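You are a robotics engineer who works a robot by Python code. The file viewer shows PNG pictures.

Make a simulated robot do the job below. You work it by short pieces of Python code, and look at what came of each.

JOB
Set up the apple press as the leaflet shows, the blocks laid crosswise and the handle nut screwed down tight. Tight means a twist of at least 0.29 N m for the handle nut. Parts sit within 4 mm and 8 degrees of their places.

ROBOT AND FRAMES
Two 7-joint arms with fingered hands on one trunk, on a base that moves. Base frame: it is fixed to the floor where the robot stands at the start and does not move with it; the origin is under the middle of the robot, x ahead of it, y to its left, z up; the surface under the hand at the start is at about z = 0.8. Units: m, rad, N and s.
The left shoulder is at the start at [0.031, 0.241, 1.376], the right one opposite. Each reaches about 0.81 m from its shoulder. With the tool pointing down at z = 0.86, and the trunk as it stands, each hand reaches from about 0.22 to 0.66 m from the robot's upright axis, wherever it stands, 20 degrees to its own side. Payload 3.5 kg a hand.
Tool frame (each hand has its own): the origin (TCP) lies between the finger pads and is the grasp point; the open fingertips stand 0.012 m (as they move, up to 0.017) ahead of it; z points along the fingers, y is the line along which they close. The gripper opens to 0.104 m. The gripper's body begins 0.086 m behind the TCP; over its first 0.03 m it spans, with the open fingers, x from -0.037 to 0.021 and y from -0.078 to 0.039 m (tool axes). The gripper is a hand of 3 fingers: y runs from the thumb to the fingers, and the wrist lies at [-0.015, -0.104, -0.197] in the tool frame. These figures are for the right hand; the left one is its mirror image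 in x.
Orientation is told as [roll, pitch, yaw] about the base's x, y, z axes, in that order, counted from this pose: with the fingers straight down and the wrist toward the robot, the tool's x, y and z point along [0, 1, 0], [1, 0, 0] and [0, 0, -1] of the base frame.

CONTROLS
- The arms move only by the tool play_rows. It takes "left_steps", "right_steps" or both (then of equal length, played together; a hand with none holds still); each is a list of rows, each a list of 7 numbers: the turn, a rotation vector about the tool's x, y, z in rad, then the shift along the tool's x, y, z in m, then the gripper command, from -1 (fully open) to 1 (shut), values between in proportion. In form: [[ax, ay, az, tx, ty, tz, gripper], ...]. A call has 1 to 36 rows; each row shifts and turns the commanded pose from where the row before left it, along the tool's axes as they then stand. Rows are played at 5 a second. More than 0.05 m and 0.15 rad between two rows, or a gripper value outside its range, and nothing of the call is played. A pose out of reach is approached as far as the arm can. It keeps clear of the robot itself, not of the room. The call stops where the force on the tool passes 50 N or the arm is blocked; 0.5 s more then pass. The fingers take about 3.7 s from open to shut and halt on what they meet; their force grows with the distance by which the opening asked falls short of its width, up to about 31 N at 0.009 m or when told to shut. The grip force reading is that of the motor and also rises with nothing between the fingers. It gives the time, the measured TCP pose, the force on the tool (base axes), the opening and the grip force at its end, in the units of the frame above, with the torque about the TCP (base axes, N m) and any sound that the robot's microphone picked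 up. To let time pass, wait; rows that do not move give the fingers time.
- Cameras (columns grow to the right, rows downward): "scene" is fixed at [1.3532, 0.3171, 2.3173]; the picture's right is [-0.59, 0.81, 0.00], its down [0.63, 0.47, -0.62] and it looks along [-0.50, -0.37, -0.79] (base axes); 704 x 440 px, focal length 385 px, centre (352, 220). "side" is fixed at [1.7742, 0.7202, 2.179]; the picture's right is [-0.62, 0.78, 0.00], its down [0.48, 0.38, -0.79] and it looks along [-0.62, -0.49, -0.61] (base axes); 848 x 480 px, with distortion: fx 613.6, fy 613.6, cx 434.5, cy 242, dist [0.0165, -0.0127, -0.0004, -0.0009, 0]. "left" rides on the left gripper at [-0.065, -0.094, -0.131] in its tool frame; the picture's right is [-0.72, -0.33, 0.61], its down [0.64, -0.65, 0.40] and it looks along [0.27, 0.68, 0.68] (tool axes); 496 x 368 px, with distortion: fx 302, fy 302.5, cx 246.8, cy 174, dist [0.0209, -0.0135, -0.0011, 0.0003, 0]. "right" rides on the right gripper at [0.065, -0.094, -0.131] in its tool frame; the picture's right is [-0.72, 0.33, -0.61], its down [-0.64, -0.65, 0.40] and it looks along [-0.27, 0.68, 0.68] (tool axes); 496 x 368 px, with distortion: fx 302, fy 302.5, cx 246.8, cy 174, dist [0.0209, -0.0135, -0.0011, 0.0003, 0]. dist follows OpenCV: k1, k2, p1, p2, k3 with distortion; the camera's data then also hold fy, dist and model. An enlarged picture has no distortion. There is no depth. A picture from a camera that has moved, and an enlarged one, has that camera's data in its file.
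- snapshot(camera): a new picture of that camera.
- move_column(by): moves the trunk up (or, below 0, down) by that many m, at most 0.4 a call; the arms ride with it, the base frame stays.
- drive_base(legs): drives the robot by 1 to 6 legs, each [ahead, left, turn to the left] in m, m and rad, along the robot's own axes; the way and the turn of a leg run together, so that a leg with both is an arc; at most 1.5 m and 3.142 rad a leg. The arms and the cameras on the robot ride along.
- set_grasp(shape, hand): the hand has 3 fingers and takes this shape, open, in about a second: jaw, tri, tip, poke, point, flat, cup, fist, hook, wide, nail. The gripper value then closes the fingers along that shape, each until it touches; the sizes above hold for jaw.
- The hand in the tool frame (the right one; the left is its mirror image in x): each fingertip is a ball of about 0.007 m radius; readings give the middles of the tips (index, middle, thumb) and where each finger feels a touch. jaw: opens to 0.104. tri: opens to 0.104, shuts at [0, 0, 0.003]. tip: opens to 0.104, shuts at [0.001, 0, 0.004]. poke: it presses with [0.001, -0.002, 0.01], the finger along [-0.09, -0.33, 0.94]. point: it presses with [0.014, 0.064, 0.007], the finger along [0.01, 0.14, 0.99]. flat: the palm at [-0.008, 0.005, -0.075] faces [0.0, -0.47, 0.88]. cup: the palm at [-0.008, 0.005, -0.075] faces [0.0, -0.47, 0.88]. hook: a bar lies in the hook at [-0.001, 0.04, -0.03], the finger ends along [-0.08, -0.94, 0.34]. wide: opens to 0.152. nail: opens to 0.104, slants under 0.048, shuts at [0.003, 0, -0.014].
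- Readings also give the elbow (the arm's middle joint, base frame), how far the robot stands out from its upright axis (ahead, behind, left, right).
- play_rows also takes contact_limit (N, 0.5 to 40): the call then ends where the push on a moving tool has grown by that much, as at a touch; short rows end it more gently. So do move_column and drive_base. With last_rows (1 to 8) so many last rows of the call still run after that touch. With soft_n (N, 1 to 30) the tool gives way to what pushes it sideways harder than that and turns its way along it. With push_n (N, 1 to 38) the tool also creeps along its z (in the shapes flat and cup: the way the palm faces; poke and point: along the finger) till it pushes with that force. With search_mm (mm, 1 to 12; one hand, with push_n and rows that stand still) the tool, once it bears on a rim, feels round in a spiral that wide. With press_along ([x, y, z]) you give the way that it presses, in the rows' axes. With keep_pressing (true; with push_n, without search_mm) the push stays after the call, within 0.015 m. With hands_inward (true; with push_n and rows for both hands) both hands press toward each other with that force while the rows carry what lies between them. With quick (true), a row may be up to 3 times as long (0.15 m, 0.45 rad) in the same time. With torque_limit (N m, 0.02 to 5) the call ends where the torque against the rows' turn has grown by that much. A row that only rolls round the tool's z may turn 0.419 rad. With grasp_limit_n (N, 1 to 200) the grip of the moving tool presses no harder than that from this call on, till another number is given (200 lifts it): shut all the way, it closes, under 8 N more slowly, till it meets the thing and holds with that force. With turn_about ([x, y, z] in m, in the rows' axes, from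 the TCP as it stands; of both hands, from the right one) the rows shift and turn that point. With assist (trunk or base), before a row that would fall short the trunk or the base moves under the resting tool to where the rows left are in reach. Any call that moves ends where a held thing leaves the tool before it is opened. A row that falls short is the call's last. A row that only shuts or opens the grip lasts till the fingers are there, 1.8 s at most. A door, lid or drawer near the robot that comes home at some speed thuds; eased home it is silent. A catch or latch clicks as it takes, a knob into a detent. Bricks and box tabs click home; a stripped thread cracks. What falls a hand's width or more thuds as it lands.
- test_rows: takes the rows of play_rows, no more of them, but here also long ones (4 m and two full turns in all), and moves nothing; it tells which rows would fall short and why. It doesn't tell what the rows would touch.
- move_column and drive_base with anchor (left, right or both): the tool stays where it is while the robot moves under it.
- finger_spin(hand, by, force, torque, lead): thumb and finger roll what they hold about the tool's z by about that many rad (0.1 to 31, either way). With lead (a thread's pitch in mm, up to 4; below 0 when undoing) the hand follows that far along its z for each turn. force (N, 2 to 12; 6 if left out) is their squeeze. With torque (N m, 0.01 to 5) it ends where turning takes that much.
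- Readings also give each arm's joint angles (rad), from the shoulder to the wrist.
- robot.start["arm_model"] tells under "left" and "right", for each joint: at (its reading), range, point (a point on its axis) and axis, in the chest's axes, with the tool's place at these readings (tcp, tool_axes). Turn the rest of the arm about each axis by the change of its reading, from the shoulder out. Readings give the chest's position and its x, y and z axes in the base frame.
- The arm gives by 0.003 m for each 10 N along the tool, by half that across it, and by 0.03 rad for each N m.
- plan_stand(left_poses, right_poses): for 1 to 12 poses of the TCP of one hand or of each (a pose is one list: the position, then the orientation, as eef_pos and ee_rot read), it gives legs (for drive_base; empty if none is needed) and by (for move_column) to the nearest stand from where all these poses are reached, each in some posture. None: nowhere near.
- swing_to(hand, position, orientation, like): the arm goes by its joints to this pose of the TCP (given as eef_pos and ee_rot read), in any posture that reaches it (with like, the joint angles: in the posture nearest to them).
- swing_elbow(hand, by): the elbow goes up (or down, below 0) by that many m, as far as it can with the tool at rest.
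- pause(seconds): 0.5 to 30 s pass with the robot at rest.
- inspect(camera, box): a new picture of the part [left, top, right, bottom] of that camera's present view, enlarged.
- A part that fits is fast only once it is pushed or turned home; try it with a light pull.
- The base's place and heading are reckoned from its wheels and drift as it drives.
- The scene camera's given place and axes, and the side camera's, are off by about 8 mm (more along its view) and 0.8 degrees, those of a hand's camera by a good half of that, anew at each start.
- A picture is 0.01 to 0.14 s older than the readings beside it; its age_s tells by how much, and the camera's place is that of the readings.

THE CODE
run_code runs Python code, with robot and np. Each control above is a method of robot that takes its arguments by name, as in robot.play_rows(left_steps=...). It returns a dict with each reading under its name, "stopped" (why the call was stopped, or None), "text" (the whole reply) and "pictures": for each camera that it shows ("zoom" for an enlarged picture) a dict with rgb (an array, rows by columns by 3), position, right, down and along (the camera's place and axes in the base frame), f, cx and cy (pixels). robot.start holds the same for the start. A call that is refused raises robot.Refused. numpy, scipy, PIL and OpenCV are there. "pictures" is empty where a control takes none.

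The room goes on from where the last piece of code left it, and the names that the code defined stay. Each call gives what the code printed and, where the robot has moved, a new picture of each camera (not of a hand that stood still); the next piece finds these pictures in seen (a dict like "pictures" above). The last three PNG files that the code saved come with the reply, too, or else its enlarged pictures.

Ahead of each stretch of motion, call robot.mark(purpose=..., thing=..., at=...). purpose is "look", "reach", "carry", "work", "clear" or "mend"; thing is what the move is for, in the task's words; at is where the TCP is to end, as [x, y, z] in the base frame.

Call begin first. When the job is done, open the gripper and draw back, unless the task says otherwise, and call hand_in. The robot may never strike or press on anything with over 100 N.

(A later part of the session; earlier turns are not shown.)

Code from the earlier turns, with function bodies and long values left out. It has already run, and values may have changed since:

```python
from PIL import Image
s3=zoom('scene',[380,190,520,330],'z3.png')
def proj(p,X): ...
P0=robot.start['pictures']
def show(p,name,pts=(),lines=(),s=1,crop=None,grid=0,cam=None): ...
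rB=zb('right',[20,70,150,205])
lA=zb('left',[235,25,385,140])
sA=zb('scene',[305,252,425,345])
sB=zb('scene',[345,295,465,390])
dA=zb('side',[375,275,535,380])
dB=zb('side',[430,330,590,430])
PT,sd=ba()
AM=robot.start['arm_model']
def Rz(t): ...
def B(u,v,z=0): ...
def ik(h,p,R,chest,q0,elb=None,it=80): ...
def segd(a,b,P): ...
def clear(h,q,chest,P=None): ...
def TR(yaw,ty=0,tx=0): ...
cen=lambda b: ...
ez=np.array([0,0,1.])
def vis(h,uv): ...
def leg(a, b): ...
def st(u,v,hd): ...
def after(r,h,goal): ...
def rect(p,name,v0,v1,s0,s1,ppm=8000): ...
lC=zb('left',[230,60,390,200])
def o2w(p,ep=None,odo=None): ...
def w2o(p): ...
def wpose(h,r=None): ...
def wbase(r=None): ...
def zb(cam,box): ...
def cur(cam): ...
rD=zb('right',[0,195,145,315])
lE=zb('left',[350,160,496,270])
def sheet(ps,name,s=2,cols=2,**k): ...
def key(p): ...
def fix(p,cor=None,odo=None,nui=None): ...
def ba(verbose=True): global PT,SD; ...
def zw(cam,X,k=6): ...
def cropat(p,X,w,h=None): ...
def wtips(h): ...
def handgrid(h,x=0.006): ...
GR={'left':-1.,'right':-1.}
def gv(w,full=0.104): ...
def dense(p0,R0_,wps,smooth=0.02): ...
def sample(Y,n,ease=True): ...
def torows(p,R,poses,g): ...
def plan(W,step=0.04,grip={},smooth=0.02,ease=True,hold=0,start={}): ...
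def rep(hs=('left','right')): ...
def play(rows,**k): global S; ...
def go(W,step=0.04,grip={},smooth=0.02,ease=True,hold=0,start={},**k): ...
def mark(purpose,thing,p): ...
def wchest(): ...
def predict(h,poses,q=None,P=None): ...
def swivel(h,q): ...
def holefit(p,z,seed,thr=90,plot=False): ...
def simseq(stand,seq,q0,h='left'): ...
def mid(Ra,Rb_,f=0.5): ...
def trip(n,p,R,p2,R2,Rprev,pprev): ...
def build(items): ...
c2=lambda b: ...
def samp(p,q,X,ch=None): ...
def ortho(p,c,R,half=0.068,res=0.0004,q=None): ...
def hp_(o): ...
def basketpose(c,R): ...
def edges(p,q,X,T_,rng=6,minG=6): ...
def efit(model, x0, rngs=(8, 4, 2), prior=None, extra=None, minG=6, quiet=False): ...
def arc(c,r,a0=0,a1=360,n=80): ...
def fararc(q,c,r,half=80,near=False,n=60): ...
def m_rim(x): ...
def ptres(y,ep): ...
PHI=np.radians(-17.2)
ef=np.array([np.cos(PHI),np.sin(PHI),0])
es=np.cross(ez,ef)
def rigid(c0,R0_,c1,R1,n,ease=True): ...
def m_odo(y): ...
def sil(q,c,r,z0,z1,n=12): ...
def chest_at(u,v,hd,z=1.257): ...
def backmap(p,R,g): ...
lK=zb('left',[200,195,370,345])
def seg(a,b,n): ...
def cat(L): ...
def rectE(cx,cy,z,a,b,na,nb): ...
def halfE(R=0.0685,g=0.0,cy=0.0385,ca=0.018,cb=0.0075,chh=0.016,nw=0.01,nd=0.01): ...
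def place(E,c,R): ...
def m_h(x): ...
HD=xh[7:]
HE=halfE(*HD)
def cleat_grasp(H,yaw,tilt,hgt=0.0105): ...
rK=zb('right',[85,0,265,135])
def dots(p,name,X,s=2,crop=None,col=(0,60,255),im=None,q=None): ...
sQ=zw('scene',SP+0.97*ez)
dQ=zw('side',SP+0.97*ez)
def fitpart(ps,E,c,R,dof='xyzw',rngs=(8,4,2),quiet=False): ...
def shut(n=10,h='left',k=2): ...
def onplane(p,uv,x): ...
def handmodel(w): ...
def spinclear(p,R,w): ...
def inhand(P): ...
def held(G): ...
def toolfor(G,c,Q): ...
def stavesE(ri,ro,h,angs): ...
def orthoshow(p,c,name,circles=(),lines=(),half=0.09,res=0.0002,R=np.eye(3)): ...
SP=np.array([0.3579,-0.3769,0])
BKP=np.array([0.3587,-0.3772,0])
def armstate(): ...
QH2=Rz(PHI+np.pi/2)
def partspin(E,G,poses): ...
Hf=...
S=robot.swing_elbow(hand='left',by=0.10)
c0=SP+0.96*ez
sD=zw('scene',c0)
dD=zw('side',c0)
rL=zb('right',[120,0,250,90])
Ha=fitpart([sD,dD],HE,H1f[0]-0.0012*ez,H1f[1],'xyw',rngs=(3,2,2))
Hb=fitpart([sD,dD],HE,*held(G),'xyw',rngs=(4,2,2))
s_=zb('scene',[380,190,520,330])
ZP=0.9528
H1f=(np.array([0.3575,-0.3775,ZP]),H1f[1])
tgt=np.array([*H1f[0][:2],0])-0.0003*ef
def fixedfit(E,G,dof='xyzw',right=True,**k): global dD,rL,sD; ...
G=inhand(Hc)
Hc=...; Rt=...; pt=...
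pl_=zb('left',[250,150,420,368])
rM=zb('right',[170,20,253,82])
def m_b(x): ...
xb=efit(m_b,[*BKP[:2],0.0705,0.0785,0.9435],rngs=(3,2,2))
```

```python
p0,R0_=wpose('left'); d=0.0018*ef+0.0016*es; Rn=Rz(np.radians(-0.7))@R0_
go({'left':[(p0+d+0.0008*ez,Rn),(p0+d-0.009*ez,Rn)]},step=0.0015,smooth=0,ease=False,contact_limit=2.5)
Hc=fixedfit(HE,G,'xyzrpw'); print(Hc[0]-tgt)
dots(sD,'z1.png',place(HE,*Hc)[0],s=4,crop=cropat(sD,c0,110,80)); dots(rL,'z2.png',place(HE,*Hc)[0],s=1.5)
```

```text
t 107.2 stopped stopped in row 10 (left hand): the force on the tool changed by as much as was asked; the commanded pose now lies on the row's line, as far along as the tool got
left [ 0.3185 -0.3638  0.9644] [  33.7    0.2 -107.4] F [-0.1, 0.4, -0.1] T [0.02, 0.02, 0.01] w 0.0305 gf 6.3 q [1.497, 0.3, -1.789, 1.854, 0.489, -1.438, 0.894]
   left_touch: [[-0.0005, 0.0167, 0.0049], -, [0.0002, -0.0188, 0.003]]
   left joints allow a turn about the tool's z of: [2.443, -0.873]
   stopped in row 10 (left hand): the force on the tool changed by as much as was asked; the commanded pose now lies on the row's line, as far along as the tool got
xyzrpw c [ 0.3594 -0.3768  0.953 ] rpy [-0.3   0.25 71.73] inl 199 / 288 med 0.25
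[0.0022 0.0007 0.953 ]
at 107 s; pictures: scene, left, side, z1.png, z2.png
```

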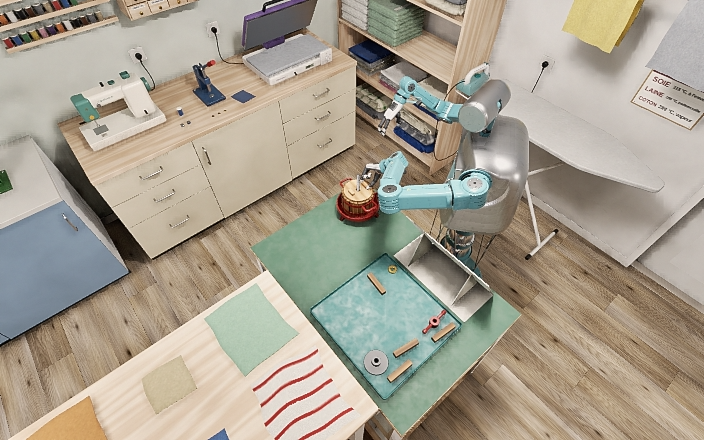

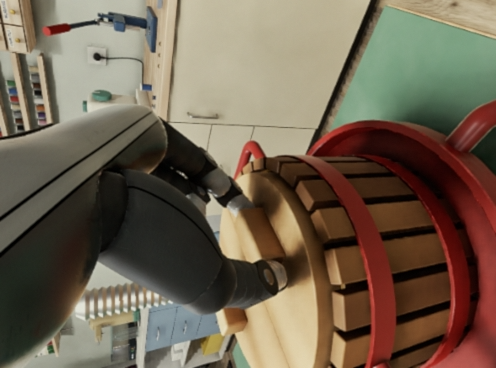

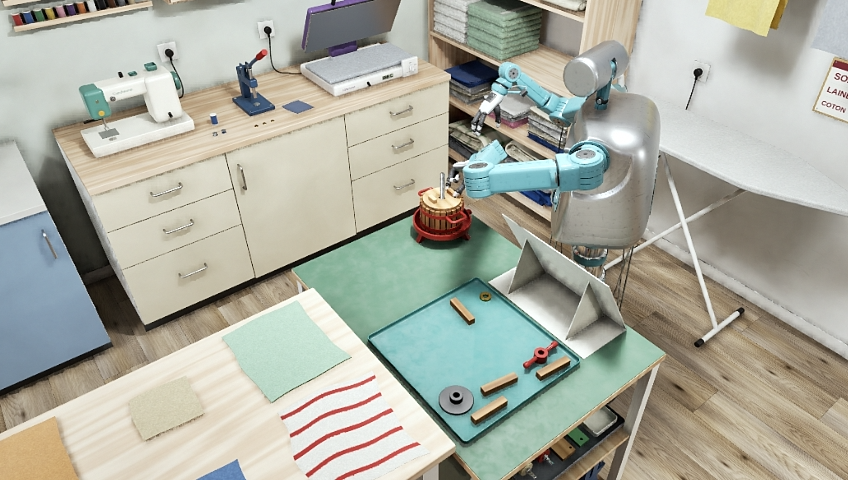

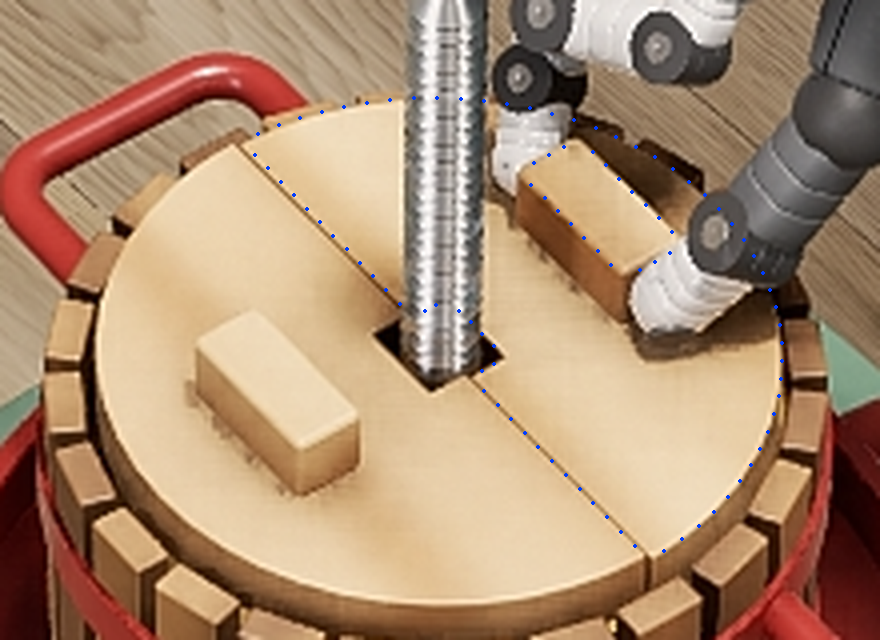

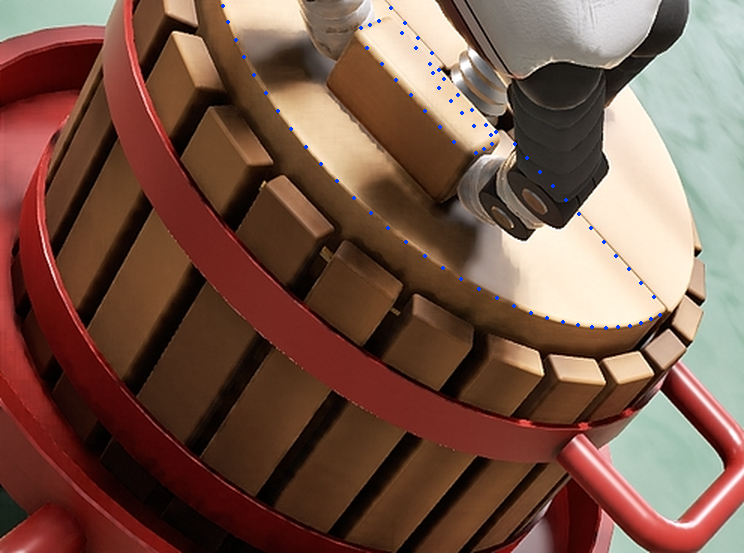

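```python
mark('clear','half plate',wpose('left')[0]+0.04*ez-0.02*ef)
play({'left':[[0,0,0,0,0,0,gv(0.046)]]})
pp,RR=wpose('left'); sD=zw('scene',c0+0.02*ez); dD=zw('side',c0+0.02*ez)
H1f=fitpart([sD,dD],HE,*H1f,'xyw',rngs=(3,2,2)); H2f=fitpart([sD,dD],HE,np.array([*Hc[0][:2],ZP]),QH2,'xyw',rngs=(3,2,2))
cr=cropat(sD,pp+0.04*ez,110,100); show(sD,'z1.png',pts=wtips('left'),cam=fix(sD),s=4,crop=cr)
def blockE(a=0.055,b=0.011,h=0.02): return cat(rectE(0,0,0,a,b,20,4))
BL={}
for n,c,ang,ps in(('b1',[0.656,-0.064],70,(rB,lK,sA,dA)),('b2',cen('b2'),-23.5,(lA,lC,lE,sB,dB)),('b3',cen('b3'),-16.5,(lA,lC,lE,sB,dB)),('b4',cen('b4'),-19.5,(rD,lC,sB,dB))):
    x=efit(lambda x:[(p,fix(p),*place(blockE(x[4],x[5]),x[:3],Rz(x[3]))) for p in ps],[c[0],c[1],0.8245,np.radians(ang),0.055,0.011],rngs=(4,2,2)); BL[n]=(x[:3],Rz(x[3]))
```

```text
t 108.5 stopped None
left [ 0.3187 -0.3639  0.9643] [  33.7    0.2 -107.4] F [0.5, 0.5, -0.6] T [-0.02, -0.01, 0.0] w 0.0441 gf 0.0 q [1.497, 0.3, -1.789, 1.854, 0.489, -1.438, 0.892]
   left_mean force: [-0.33, 0.12, 0.16]
   right_mean force: [0.04, -0.19, -0.15]
   left joints allow a turn about the tool's z of: [2.443, -0.873]
xyw c [ 0.3578 -0.3775  0.9528] rpy [   0.      0.   -107.62] inl 175 / 192 med 0.25
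xyw c [ 0.3589 -0.3769  0.9528] rpy [ 0.    0.   72.59] inl 148 / 192 med 0.5
efit n 173 med 0.21 [ 0.6555 -0.0646  0.8253  1.2241  0.0549  0.0109]
efit n 211 med 0.21 [ 0.8212  0.1855  0.8249 -0.4092  0.0551  0.0107]
efit n 228 med 0.24 [ 0.9095  0.2117  0.825  -0.2875  0.0551  0.0109]
efit n 192 med 0.23 [ 0.6788  0.2733  0.8245 -0.3421  0.0549  0.0109]
at 109 s; pictures: scene, left, side, z1.png
```

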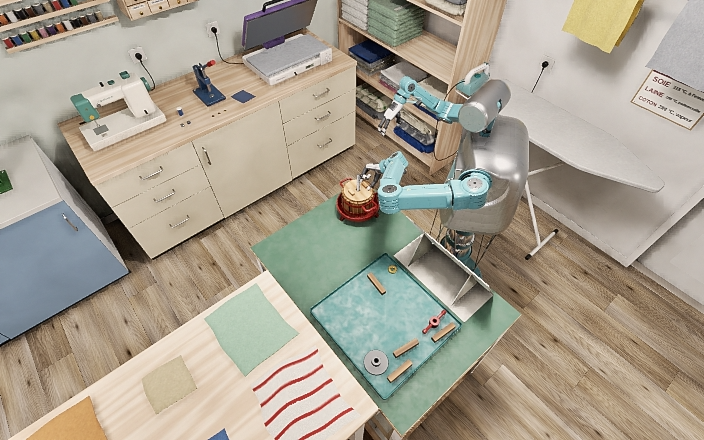

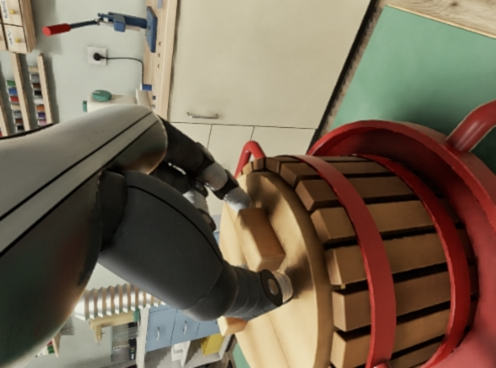

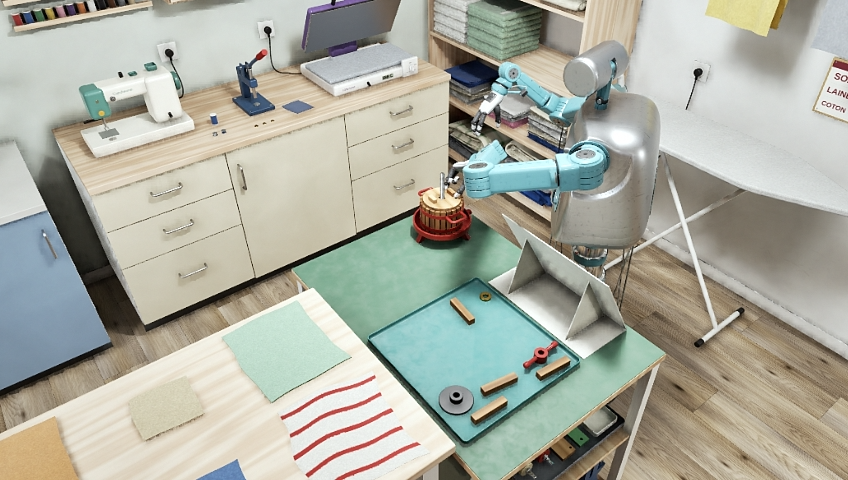

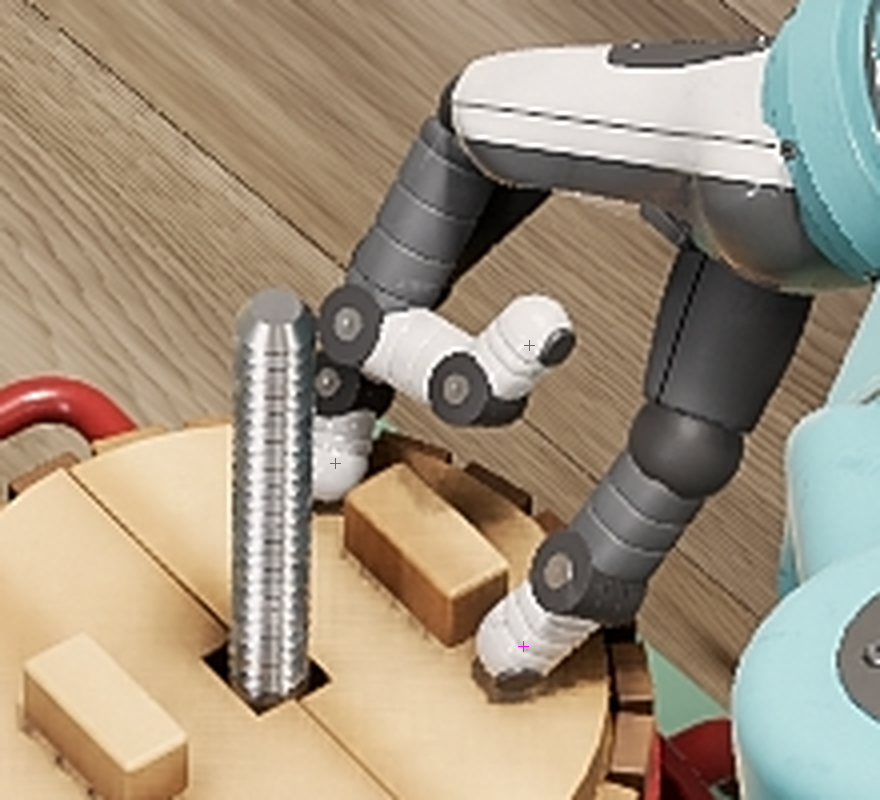

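```python
cr0=np.array(cr[:2])
for n,uv,x in(('mPIP',(347,322),0.022),('mDIP',(455,388),0.018),('iDIP',(327,383),0.006),('tIP',(558,570),0.007),('tMCP',(685,450),-0.005)): print(n,onplane(sD,cr0+np.array(uv)/4,x))
def handmodel(w):
    a=w/2+0.007; f=(a-0.005)/0.054
    I=[(-0.008,0.03,-0.072),(-0.005,0.028+0.028*f,-0.032),(-0.002,0.016+0.043*f,-0.009),(0,a,0.004)]
    M=[(0.016,0.031,-0.078),(0.012,0.036,-0.033),(0.010,0.008,-0.031),(0.009,-0.004,-0.05)]
    T_=[(-0.008,-0.03,-0.09),(-0.005,-0.028-0.02*f,-0.048),(-0.003,-0.015-0.043*f,-0.019),(0,-a,0.003)]
    return [(I[0],I[1],.010),(I[1],I[2],.009),(I[2],I[3],.0075),(M[0],M[1],.011),(M[1],M[2],.0095),(M[2],M[3],.0075),(T_[0],T_[1],.015),(T_[1],T_[2],.011),(T_[2],T_[3],.009),
       ((-0.006,0.025,-0.08),(-0.006,-0.055,-0.135),.015),((0.018,0.025,-0.08),(0.024,-0.055,-0.135),.015),((0.015,-0.065,-0.148),(0.015,-0.104,-0.197),.037),((-0.07,-0.104,-0.142),(-0.01,-0.085,-0.16),.02)]
CL=np.vstack([place(cat(rectE(0,HD[2],z,0.018,0.008,15,7)),*H)[0] for H in(H1f,H2f) for z in(0.008,0.012,0.016)])
def hclear(p,R,w,P): return np.array([segd(p+R@np.array(a),p+R@np.array(b),P)-r for a,b,r in handmodel(w)])
TIP=np.array([0,-0.0012,0.0035])
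for sg in(-1,1):
    for ty in(20,26,32):
        print(sg,ty,[(s,(1000*spinclear(pt:=SP+sg*0.031*es-s*ef+(ZP+0.0135)*ez-TR(-107.2,ty)@TIP,TR(-107.2,ty),0.026).min()).round(1),(1000*hclear(pt,TR(-107.2,ty),0.026,CL).min()).round(1)) for s in(0.015,0.017,0.019)])
def bg(n,yaw,ty,s,h=0.0135):
    c,Q=BL[n]; R=TR(yaw,ty); xd=TR(yaw)[:,0]; return c+(h-0.02)*ez-np.sign(ty)*s*xd-R@TIP,R
items=[('b2',*bg('b2',-113.4,20,0.017),SP-0.031*es-0.017*ef+0.97*ez,TR(-107,22)),
('b3',*bg('b3',-106.5,28,0.017),SP+0.031*es-0.017*ef+0.97*ez,TR(-107,30)),
('b4',*bg('b4',-109.6,-18,0.018),SP+0.031*ef+0.018*es+0.99*ez,TR(-17,-20)),
('b1',*bg('b1',-19.9,-18,0.018),SP-0.031*ef+0.018*es+0.99*ez,TR(-17,-20)),
('pl',[*PT['pl'][:2],0.825],TR(-20),SP+1.01*ez,TR(-95)),
('wa',[*PT['wa'][:2],0.81],TR(-140),SP+1.02*ez,TR(-110)),
('nut',[*PT['nut'][:2],0.825],TR(-115),SP+1.07*ez,TR(-60))]
for stand in [(0.074,0.235,-56,1.257)]:
    simseq(stand,build(items),ik('left',B(0.55,-0.15,1.1),TR(-100,20),chest_at(*stand),S['left_joint angles'])[0])
```

```text
mPIP [ 0.022   0.0296 -0.0312]
mDIP [ 0.018   0.0018 -0.0351]
iDIP [ 0.006   0.0382 -0.0109]
tIP [ 0.007  -0.0335 -0.0168]
tMCP [-0.005  -0.0373 -0.0488]
-1 20 [(0.015, np.float64(2.5), np.float64(4.1)), (0.017, np.float64(4.1), np.float64(2.4)), (0.019, np.float64(5.7), np.float64(0.6))]
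-1 26 [(0.015, np.float64(2.5), np.float64(3.0)), (0.017, np.float64(4.1), np.float64(1.4)), (0.019, np.float64(5.8), np.float64(-0.3))]
-1 32 [(0.015, np.float64(2.6), np.float64(1.8)), (0.017, np.float64(4.2), np.float64(0.3)), (0.019, np.float64(5.8), np.float64(-1.3))]
1 20 [(0.015, np.float64(-1.6), np.float64(4.1)), (0.017, np.float64(0.3), np.float64(2.6)), (0.019, np.float64(2.2), np.float64(1.4))]
1 26 [(0.015, np.float64(2.2), np.float64(2.8)), (0.017, np.float64(3.9), np.float64(1.4)), (0.019, np.float64(5.7), np.float64(0.2))]
1 32 [(0.015, np.float64(2.2), np.float64(1.4)), (0.017, np.float64(3.9), np.float64(0.1)), (0.019, np.float64(5.6), np.float64(-1.0))]
stand (0.074, 0.235, -56, 1.257) [0.3048 0.3229 1.2552]
b2    e=0.032 q=[ 2.1  2.  -2.5  1.3  2.4 -0.7 -2.1] sw=102 cl=[0.09 0.1  0.15 0.09 0.16] lim=j3:0.02 dq=0.33
>     e=0.000 q=[ 1.4  0.  -1.5  1.   0.7 -1.   0.4] sw=84 cl=[0.07 0.07 0.14 0.07 0.15] lim=j3:0.12 dq=0.29
b3    e=0.020 q=[ 2.6  2.2 -2.5  0.9  2.  -0.9 -2.1] sw=75 cl=[0.02 0.04 0.14 0.06 0.15] lim=j3:0.02 dq=0.42
>     e=0.000 q=[ 1.7  0.1 -2.   1.4  0.8 -1.   0.9] sw=114 cl=[0.03 0.05 0.12 0.05 0.15] lim=j3:0.07 dq=0.27
b4    e=0.013 q=[ 2.2  2.1 -2.5  1.2  2.1 -1.3 -1.6] sw=97 cl=[0.07 0.08 0.15 0.09 0.11] lim=j3:0.02 dq=0.21
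>     e=0.000 q=[ 1.7  0.1 -1.9  1.2  1.  -1.3  2.3] sw=110 cl=[0.08 0.09 0.15 0.11 0.11] lim=j3:0.10 dq=0.30
b1    e=0.000 q=[ 1.5  1.2 -2.3  1.9  0.1 -0.9  2.6] sw=122 cl=[0.11 0.06 0.07 0.08 0.14] lim=j3:0.25 dq=0.16
>     e=0.000 q=[ 1.7 -0.  -2.   1.3  1.  -1.4  2.5] sw=113 cl=[0.12 0.06 0.07 0.08 0.14] lim=j3:0.25 dq=0.15
pl    e=0.000 q=[ 1.6  1.4 -2.5  1.1  1.  -0.2  1.4] sw=140 cl=[0.12 0.14 0.13 0.14 0.15] lim=j3:0.02 dq=0.21
>     e=0.000 q=[ 1.8  0.2 -2.   1.2  1.4 -0.7  0.7] sw=116 cl=[0.12 0.15 0.16 0.11 0.17] lim=j3:0.02 dq=0.26
wa    e=0.000 q=[ 1.3  1.2 -1.9  1.7  2.1 -0.5 -1.3] sw=113 cl=[0.1  0.11 0.06 0.07 0.03] lim=j3:0.57 dq=0.21
>     e=0.000 q=[ 1.8  0.2 -2.   1.1  1.8 -0.6  0.2] sw=116 cl=[0.11 0.12 0.06 0.07 0.04] lim=j3:0.56 dq=0.16
nut   e=0.000 q=[ 2.   2.3 -2.4  1.7  2.  -0.9 -1.6] sw=97 cl=[0.1  0.06 0.1  0.07 0.07] lim=j3:0.13 dq=0.15
>     e=0.000 q=[ 1.8  0.1 -1.8  1.1  1.2 -1.2  1.4] sw=109 cl=[0.11 0.07 0.1  0.06 0.08] lim=j3:0.19 dq=0.21
at 109 s; pictures: none, as the robot has not moved
```

```python
BE=blockE()
def check(rows,PS,w=0.04,extra=None):
    q=np.array(S['left_joint angles']); cl=[];Q=[];em=0; ch=wchest(); poses=PS['left']+(extra or [])
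    for p,R in poses: q,e,pts=ik('left',p,R,ch,q); cl.append(clear('left',q,ch)); Q.append(q); em=max(em,e)
    Q=np.array(Q); rg=np.array(AM['left']['range']); m=np.minimum(Q-rg[:,0],rg[:,1]-Q).min(0); cl=np.min(cl,0)
    r2=rows['left']+(torows(*PS['left'][-1],extra,[rows['left'][-1][6]]*len(extra)) if extra else [])
    tx=robot.test_rows(left_steps=r2)['text'].split('\n')[0]; sc=min(spinclear(a,b,w).min() for a,b in poses)
    print(len(r2),'rows q',q.round(2),'sw',swivel('left',q),'err',round(em,4),'clear',cl.round(3),'lim',m.round(2),'dq',np.abs(np.diff(Q,axis=0)).max().round(2),'spin',round(sc,4),tx)
    return tx.startswith('every row') and cl.min()>0.025 and em<0.003 and sc>0.002
p0,R0_=wpose('left'); Rg=TR(-16.5,13); pg=BL['b3'][0]-0.008*ez
Wb=[(p0+0.035*ez-0.012*ef,None),(B(0.42,-0.16,1.04),TR(-100,22)),(B(0.68,-0.08,1.02),TR(-60,13)),(pg+[-0.03,-0.05,0.11],Rg),(pg+0.055*ez,Rg)]
rows,PS=plan({'left':Wb},step=0.042,smooth=0.015); ok=check(rows,PS,extra=[(pg+0.025*ez,Rg),(pg,Rg)]); print(ok)
```

```text
28 rows q [ 1.43  1.61 -2.55  1.12  0.37 -0.17  1.88] sw 150.2 err 0.0 clear [0.102 0.102 0.116 0.096 0.133] lim [1.39 0.61 0.02 0.16 1.97 0.42 1.12] dq 0.54 spin 0.0284 every row is in reach
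True
at 109 s; pictures: scene, side
```

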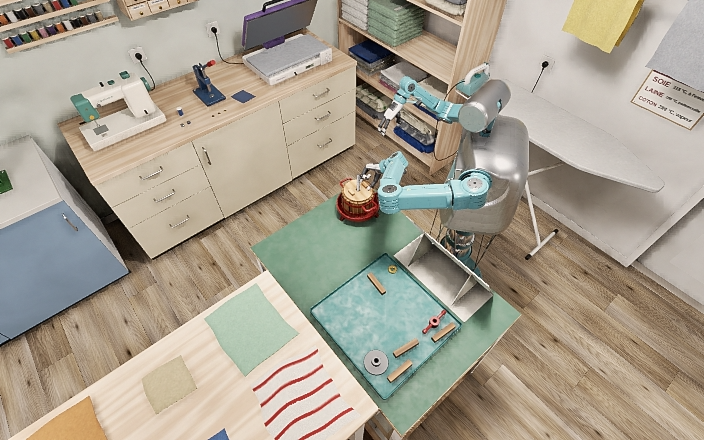

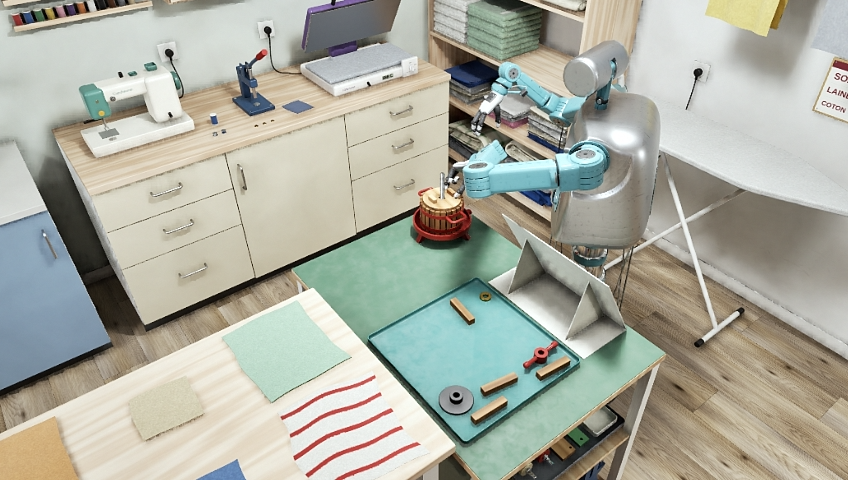

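```python
mark('reach','block',pg); play(rows); armstate()
S=robot.set_grasp(shape='wide',hand='left'); GR['left']=-1; print(S['left_fingertips'],S['left_grip_width'])
p=zb('left',[180,100,470,368]); Bf=fitpart([p],BE,*BL['b3'],'xyw'); dots(p,'z1.png',place(BE,*Bf)[0],s=1.5)
```

```text
t 114.1 stopped None
left [0.909  0.2125 0.8701] [ 12.8   0.1 -16.4] F [1.0, 0.0, 0.6] T [-0.01, -0.02, -0.01] w 0.0444 gf 0.1 q [1.285, 1.813, -2.108, 1.279, 0.906, -0.311, 1.117]
   left joints allow a turn about the tool's z of: [0.0, -1.745]
swivel 132.8 clear [0.138 0.144 0.234 0.257 0.323] chest [0.0985, 0.0762, 1.2565]
[[-0.0055, 0.0815, -0.0134], [0.0112, 0.0781, -0.0098], [-0.0001, -0.0824, -0.0134]] 0.1467
xyw c [0.9102 0.2124 0.825 ] rpy [  0.     0.   -16.47] inl 48 / 48 med 0.0
at 115 s; pictures: scene, left, side, z1.png
```

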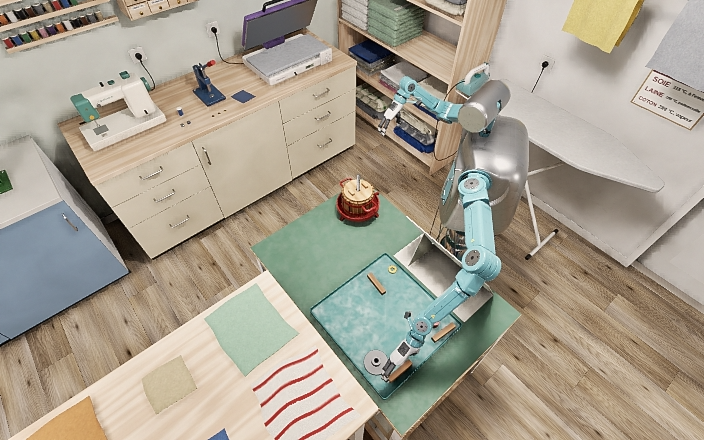

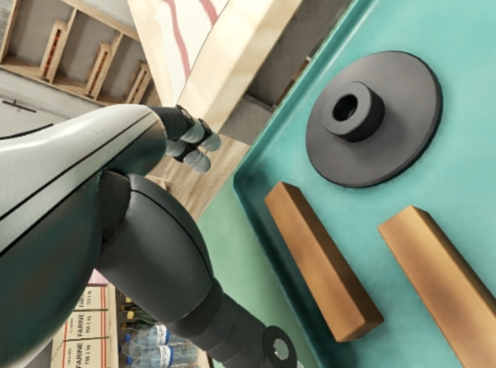

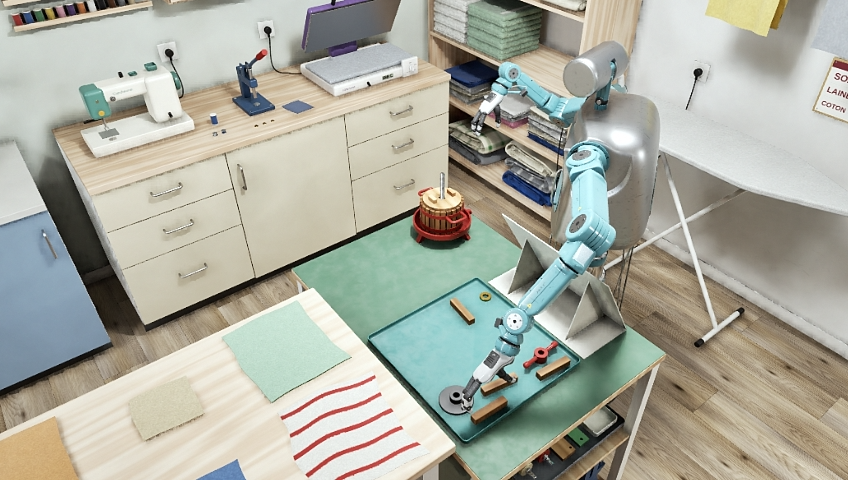

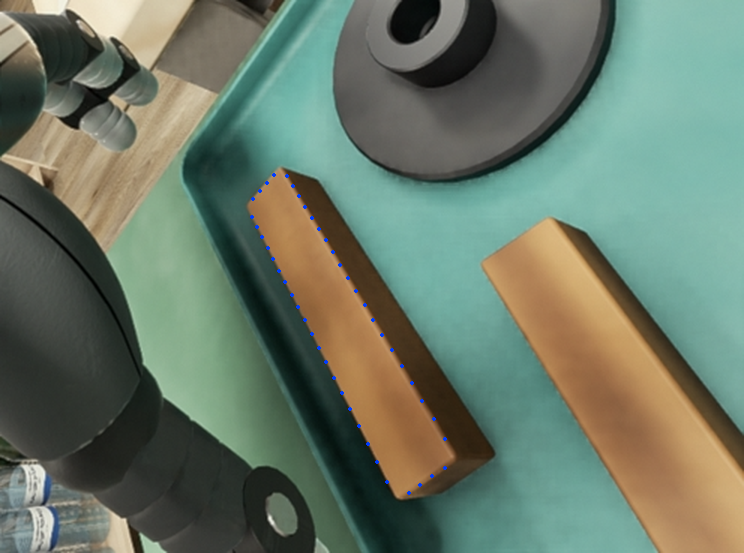

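```python
lPL=zb('left',[295,40,455,195])
GW=-0.63
go({'left':[(Bf[0]+0.020*ez,Rg)]},step=0.008,grip={'left':GW},hold=1); print(S['left_fingertips'])
def boxE(c,Q,cam,a=0.055,b=0.011,h=0.02):
    v=Q.T@(cam-c); L=rectE(0,0,0,a,b,20,4)
    if abs(v[1])>b: s=np.sign(v[1]); L.append(seg((-a,s*b,-h),(a,s*b,-h),10)); L+=[seg((x,s*b,0),(x,s*b,-h),3) for x in(-a,a)]
    if abs(v[0])>a: s=np.sign(v[0]); L.append(seg((s*a,-b,-h),(s*a,b,-h),3))
    return cat(L)
p=zb('left',[180,100,470,368]); Bf=fitpart([p],BE,*Bf,'xyw'); Bz=fitpart([p],boxE(*Bf,fix(p)['position']),*Bf,'xyzw'); print((wtips('left')-Bf[0])@Bf[1])
pp,RR=wpose('left'); dD=zw('side',pp+0.02*ez); show(dD,'z2.png',pts=wtips('left'),cam=fix(dD),s=2.2,crop=cropat(dD,pp+0.01*ez,190,150))
```

```text
t 116.7 stopped None
left [0.9092 0.2118 0.8437] [ 12.9   0.1 -16.4] F [-0.3, -0.2, 0.1] T [0.02, 0.01, -0.02] w 0.1246 gf 0.0 q [1.319, 1.724, -2.267, 1.204, 0.735, -0.239, 1.379]
   left joints allow a turn about the tool's z of: [0.175, -1.745]
[[-0.005, 0.0679, -0.0027], [0.0106, 0.0686, -0.0014], [-0.0001, -0.0689, -0.0046]]
xyw c [0.9089 0.2133 0.825 ] rpy [  0.    0.  -16.4] inl 43 / 48 med 0.0
xyzw c [0.9082 0.2124 0.8265] rpy [  0.     0.   -16.38] inl 63 / 67 med 0.25
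[[ 0.0687 -0.0068  0.0201]
 [ 0.0694  0.0087  0.0223]
 [-0.0681 -0.0024  0.0233]]
at 117 s; pictures: scene, left, side, z2.png
```

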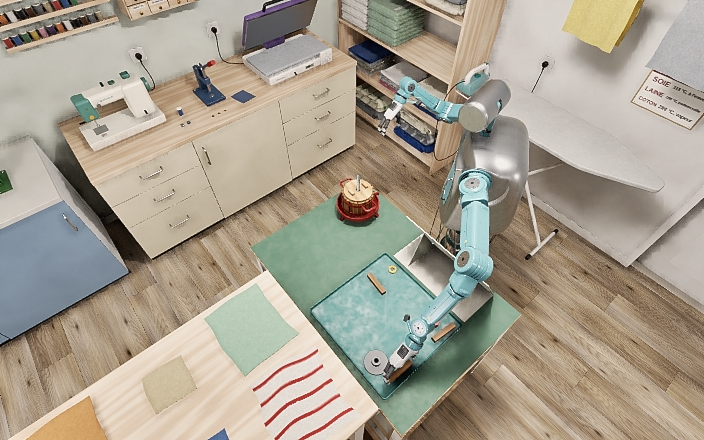

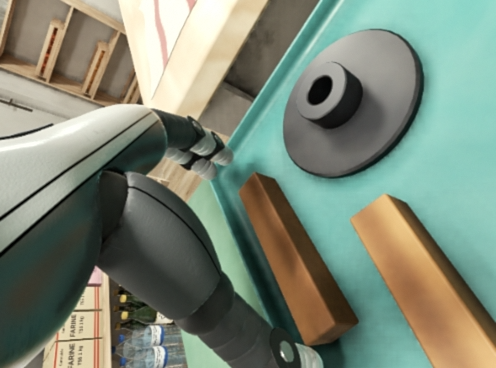

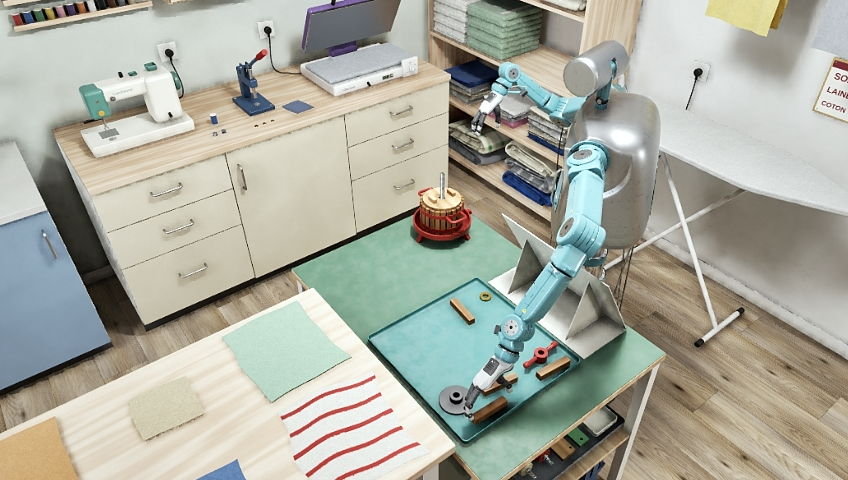

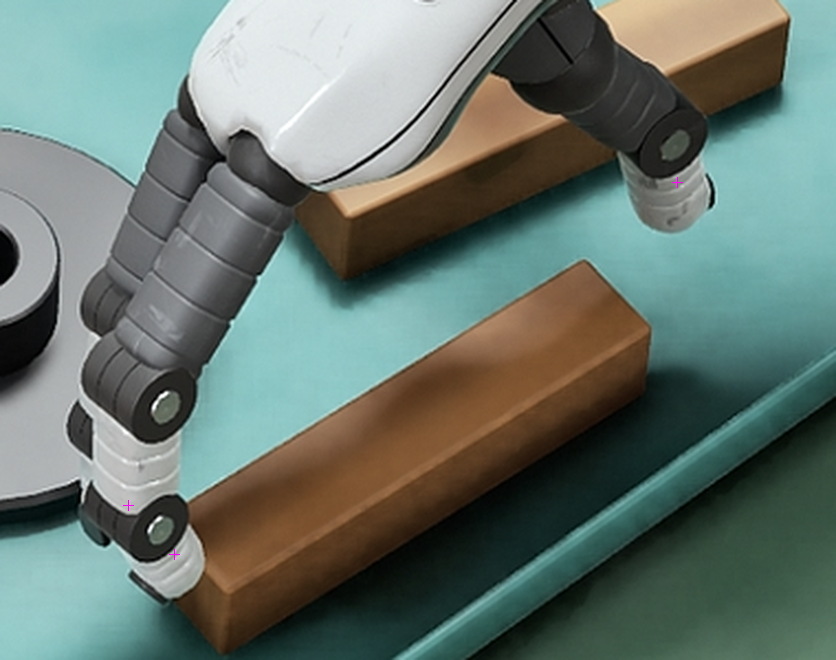

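```python
def fitblock(c,Q,box=[180,100,470,368],dof='xyzw',rngs=(8,4,2)):
    global p
    p=zb('left',box); return fitpart([p],boxE(c,Q,fix(p)['position']),c,Q,dof,rngs=rngs)
p0=wpose('left')[0]; pg=p0-0.026*ez-0.0012*Bf[1][:,1]
go({'left':[(pg,Rg)]},step=0.01,hold=1)
Bz=fitblock(*Bz); t_=(wtips('left')-Bz[0])@Bz[1]; print(t_)
if abs(t_[:2,1].mean())<0.0016 and t_[:,2].max()<-0.002:
    shut(6,k=1); Bz=fitblock(*Bz); print((wtips('left')-Bz[0])@Bz[1])
dots(p,'z1.png',place(BE,*Bz)[0],s=1.5)
pp,RR=wpose('left'); dD=zw('side',pp+0.02*ez); show(dD,'z2.png',cam=fix(dD),s=2,crop=cropat(dD,pp+0.01*ez,190,150))
```

```text
t 118.0 stopped None
left [0.9087 0.2075 0.8179] [ 12.9   0.1 -16.4] F [0.0, -0.1, 0.9] T [0.01, 0.04, -0.03] w 0.1242 gf 0.1 q [1.471, 1.621, -2.557, 1.126, 0.454, -0.182, 1.785]
   left joints allow a turn about the tool's z of: [0.0, -1.571]
xyzw c [0.9084 0.2137 0.8253] rpy [  0.     0.   -16.87] inl 37 / 67 med 0.75
[[ 0.0699 -0.0108 -0.0061]
 [ 0.0705  0.0047 -0.0038]
 [-0.0676 -0.0069 -0.003 ]]
at 118 s; pictures: scene, left, side, z1.png, z2.png
```

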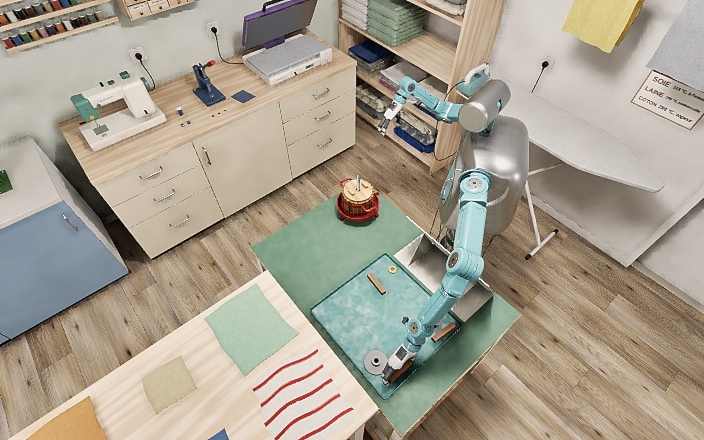

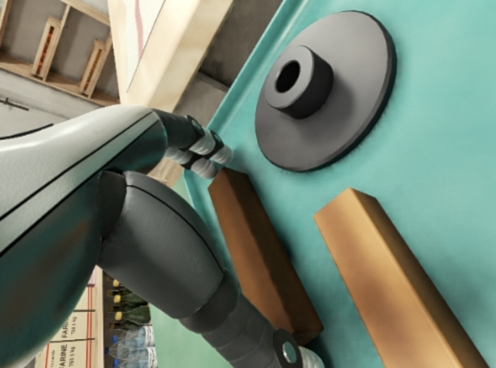

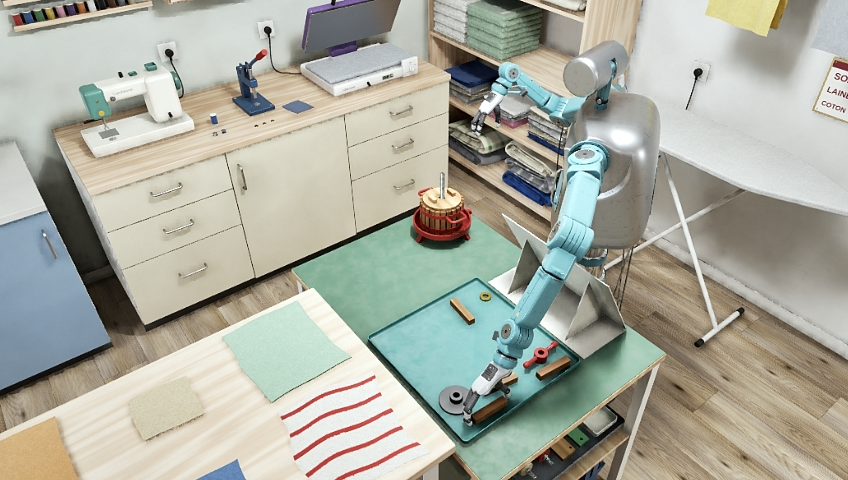

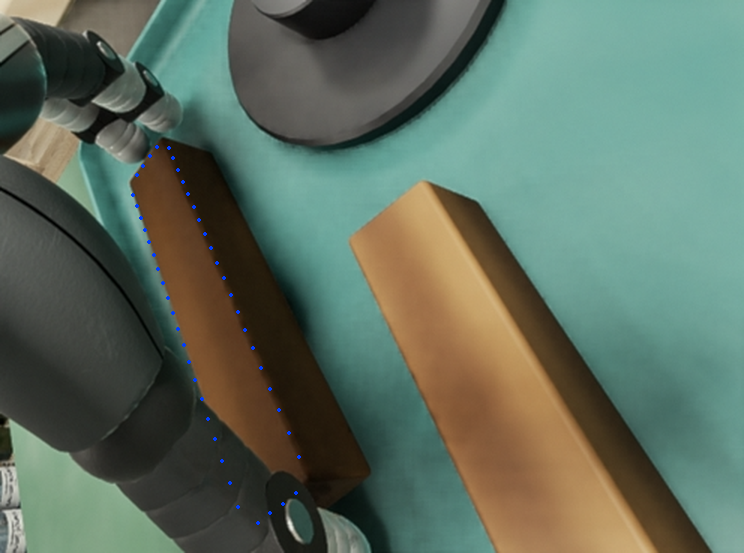

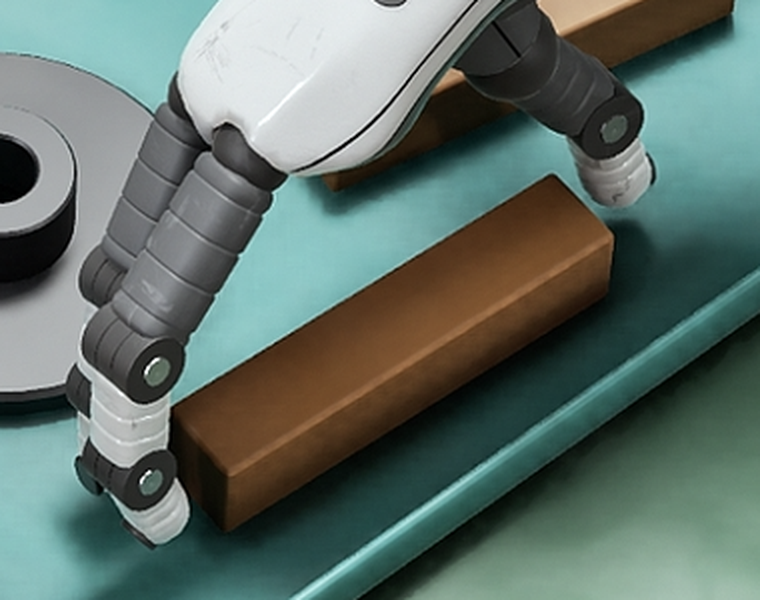

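```python
go({'left':[(wpose('left')[0]+0.003*Bf[1][:,1]-0.001*ez-0.001*Bf[1][:,0],None)]},step=0.01,hold=1,grip={'left':-0.56})
Bz=fitblock(np.array([0.9085,0.213,0.826]),Bf[1],dof='xyz',rngs=(5,3,2)); t_=(wtips('left')-Bz[0])@Bz[1]; print(t_)
if abs(t_[:2,1].mean())<0.0016 and t_[:,2].max()<-0.002:
    shut(6,k=1); Bz=fitblock(*Bz,rngs=(5,3,2)); print((wtips('left')-Bz[0])@Bz[1])
dots(p,'z1.png',place(BE,*Bz)[0],s=1.5)
pp,RR=wpose('left'); dD=zw('side',pp+0.02*ez); show(dD,'z2.png',cam=fix(dD),s=2,crop=cropat(dD,pp+0.01*ez,190,150))
```

```text
t 118.9 stopped None
left [0.9081 0.2119 0.8165] [ 12.9   0.1 -16.3] F [0.0, -0.1, -0.1] T [-0.03, 0.0, -0.02] w 0.1224 gf 6.0 q [1.48, 1.62, -2.58, 1.119, 0.407, -0.171, 1.84]
   left joints allow a turn about the tool's z of: [0.0, -1.571]
xyz c [0.908  0.2118 0.826 ] rpy [  0.    0.  -16.4] inl 38 / 67 med 0.25
[[ 0.0656 -0.0056 -0.0086]
 [ 0.0672  0.0101 -0.0067]
 [-0.0662 -0.0013 -0.0066]]
at 119 s; pictures: scene, left, side, z1.png, z2.png
```

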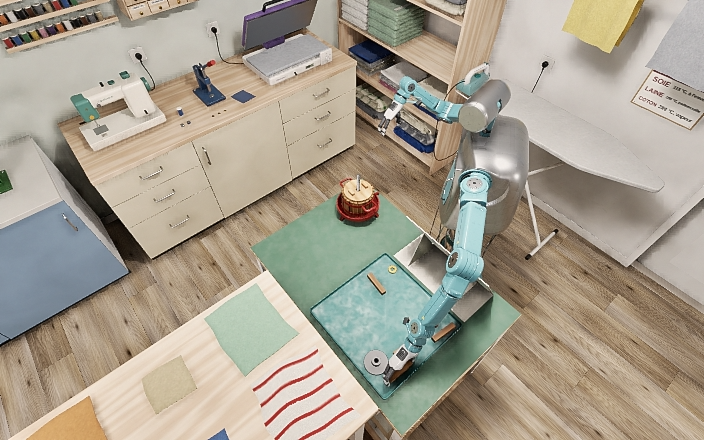

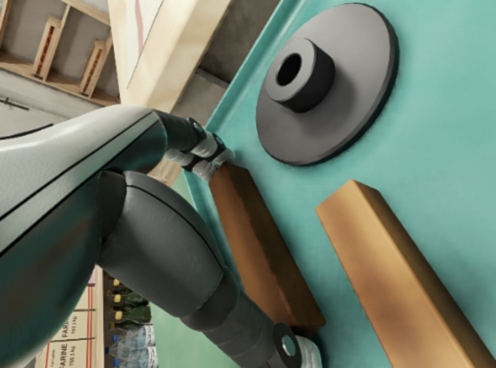

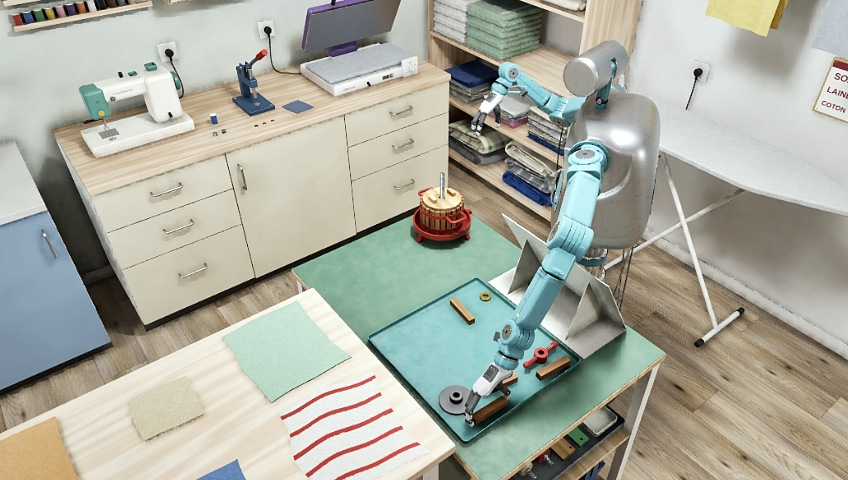

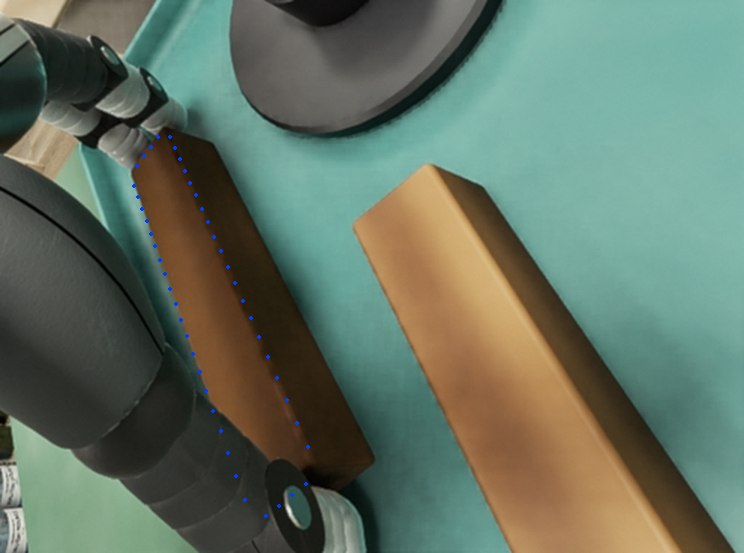

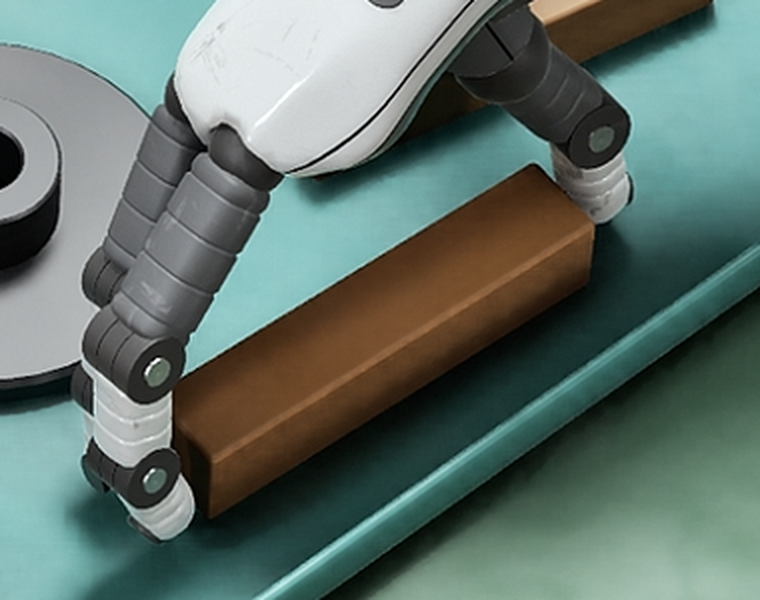

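```python
p0,R0_=wpose('left')
play({'left':torows(p0,R0_,[(p0-0.0013*Bf[1][:,1]+0.0005*ez,R0_)],[-0.56])+[[0,0,0,0,0,0,1]]},grasp_limit_n=7); print(S['left_fingertips'])
Bz=fitblock(*Bz,rngs=(5,3,2)); print((wtips('left')-Bz[0])@Bz[1])
dots(p,'z1.png',place(BE,*Bz)[0],s=1.5)
pp,RR=wpose('left'); dD=zw('side',pp+0.02*ez); show(dD,'z2.png',cam=fix(dD),s=2,crop=cropat(dD,pp+0.01*ez,190,150))
```

```text
t 119.9 stopped None
left [0.908  0.212  0.8166] [ 12.9   0.1 -16.3] F [0.1, 0.3, 0.2] T [0.03, -0.06, 0.02] w 0.1171 gf 6.9 q [1.48, 1.62, -2.58, 1.121, 0.407, -0.173, 1.84]
   left_touch: [[-0.0065, 0.0576, -0.0104], -, [-0.0003, -0.0535, -0.0047]]
   left joints allow a turn about the tool's z of: [0.0, -1.571]
[[-0.0061, 0.064, -0.0017], [0.0109, 0.0644, -0.0005], [0.0004, -0.0592, 0.0001]]
xyzw c [0.9104 0.211  0.8264] rpy [  0.    0.  -16.7] inl 40 / 67 med 0.5
[[ 0.0615 -0.0056 -0.0097]
 [ 0.0617  0.0112 -0.007 ]
 [-0.0618  0.0003 -0.0097]]
at 120 s; pictures: scene, left, side, z1.png, z2.png
```

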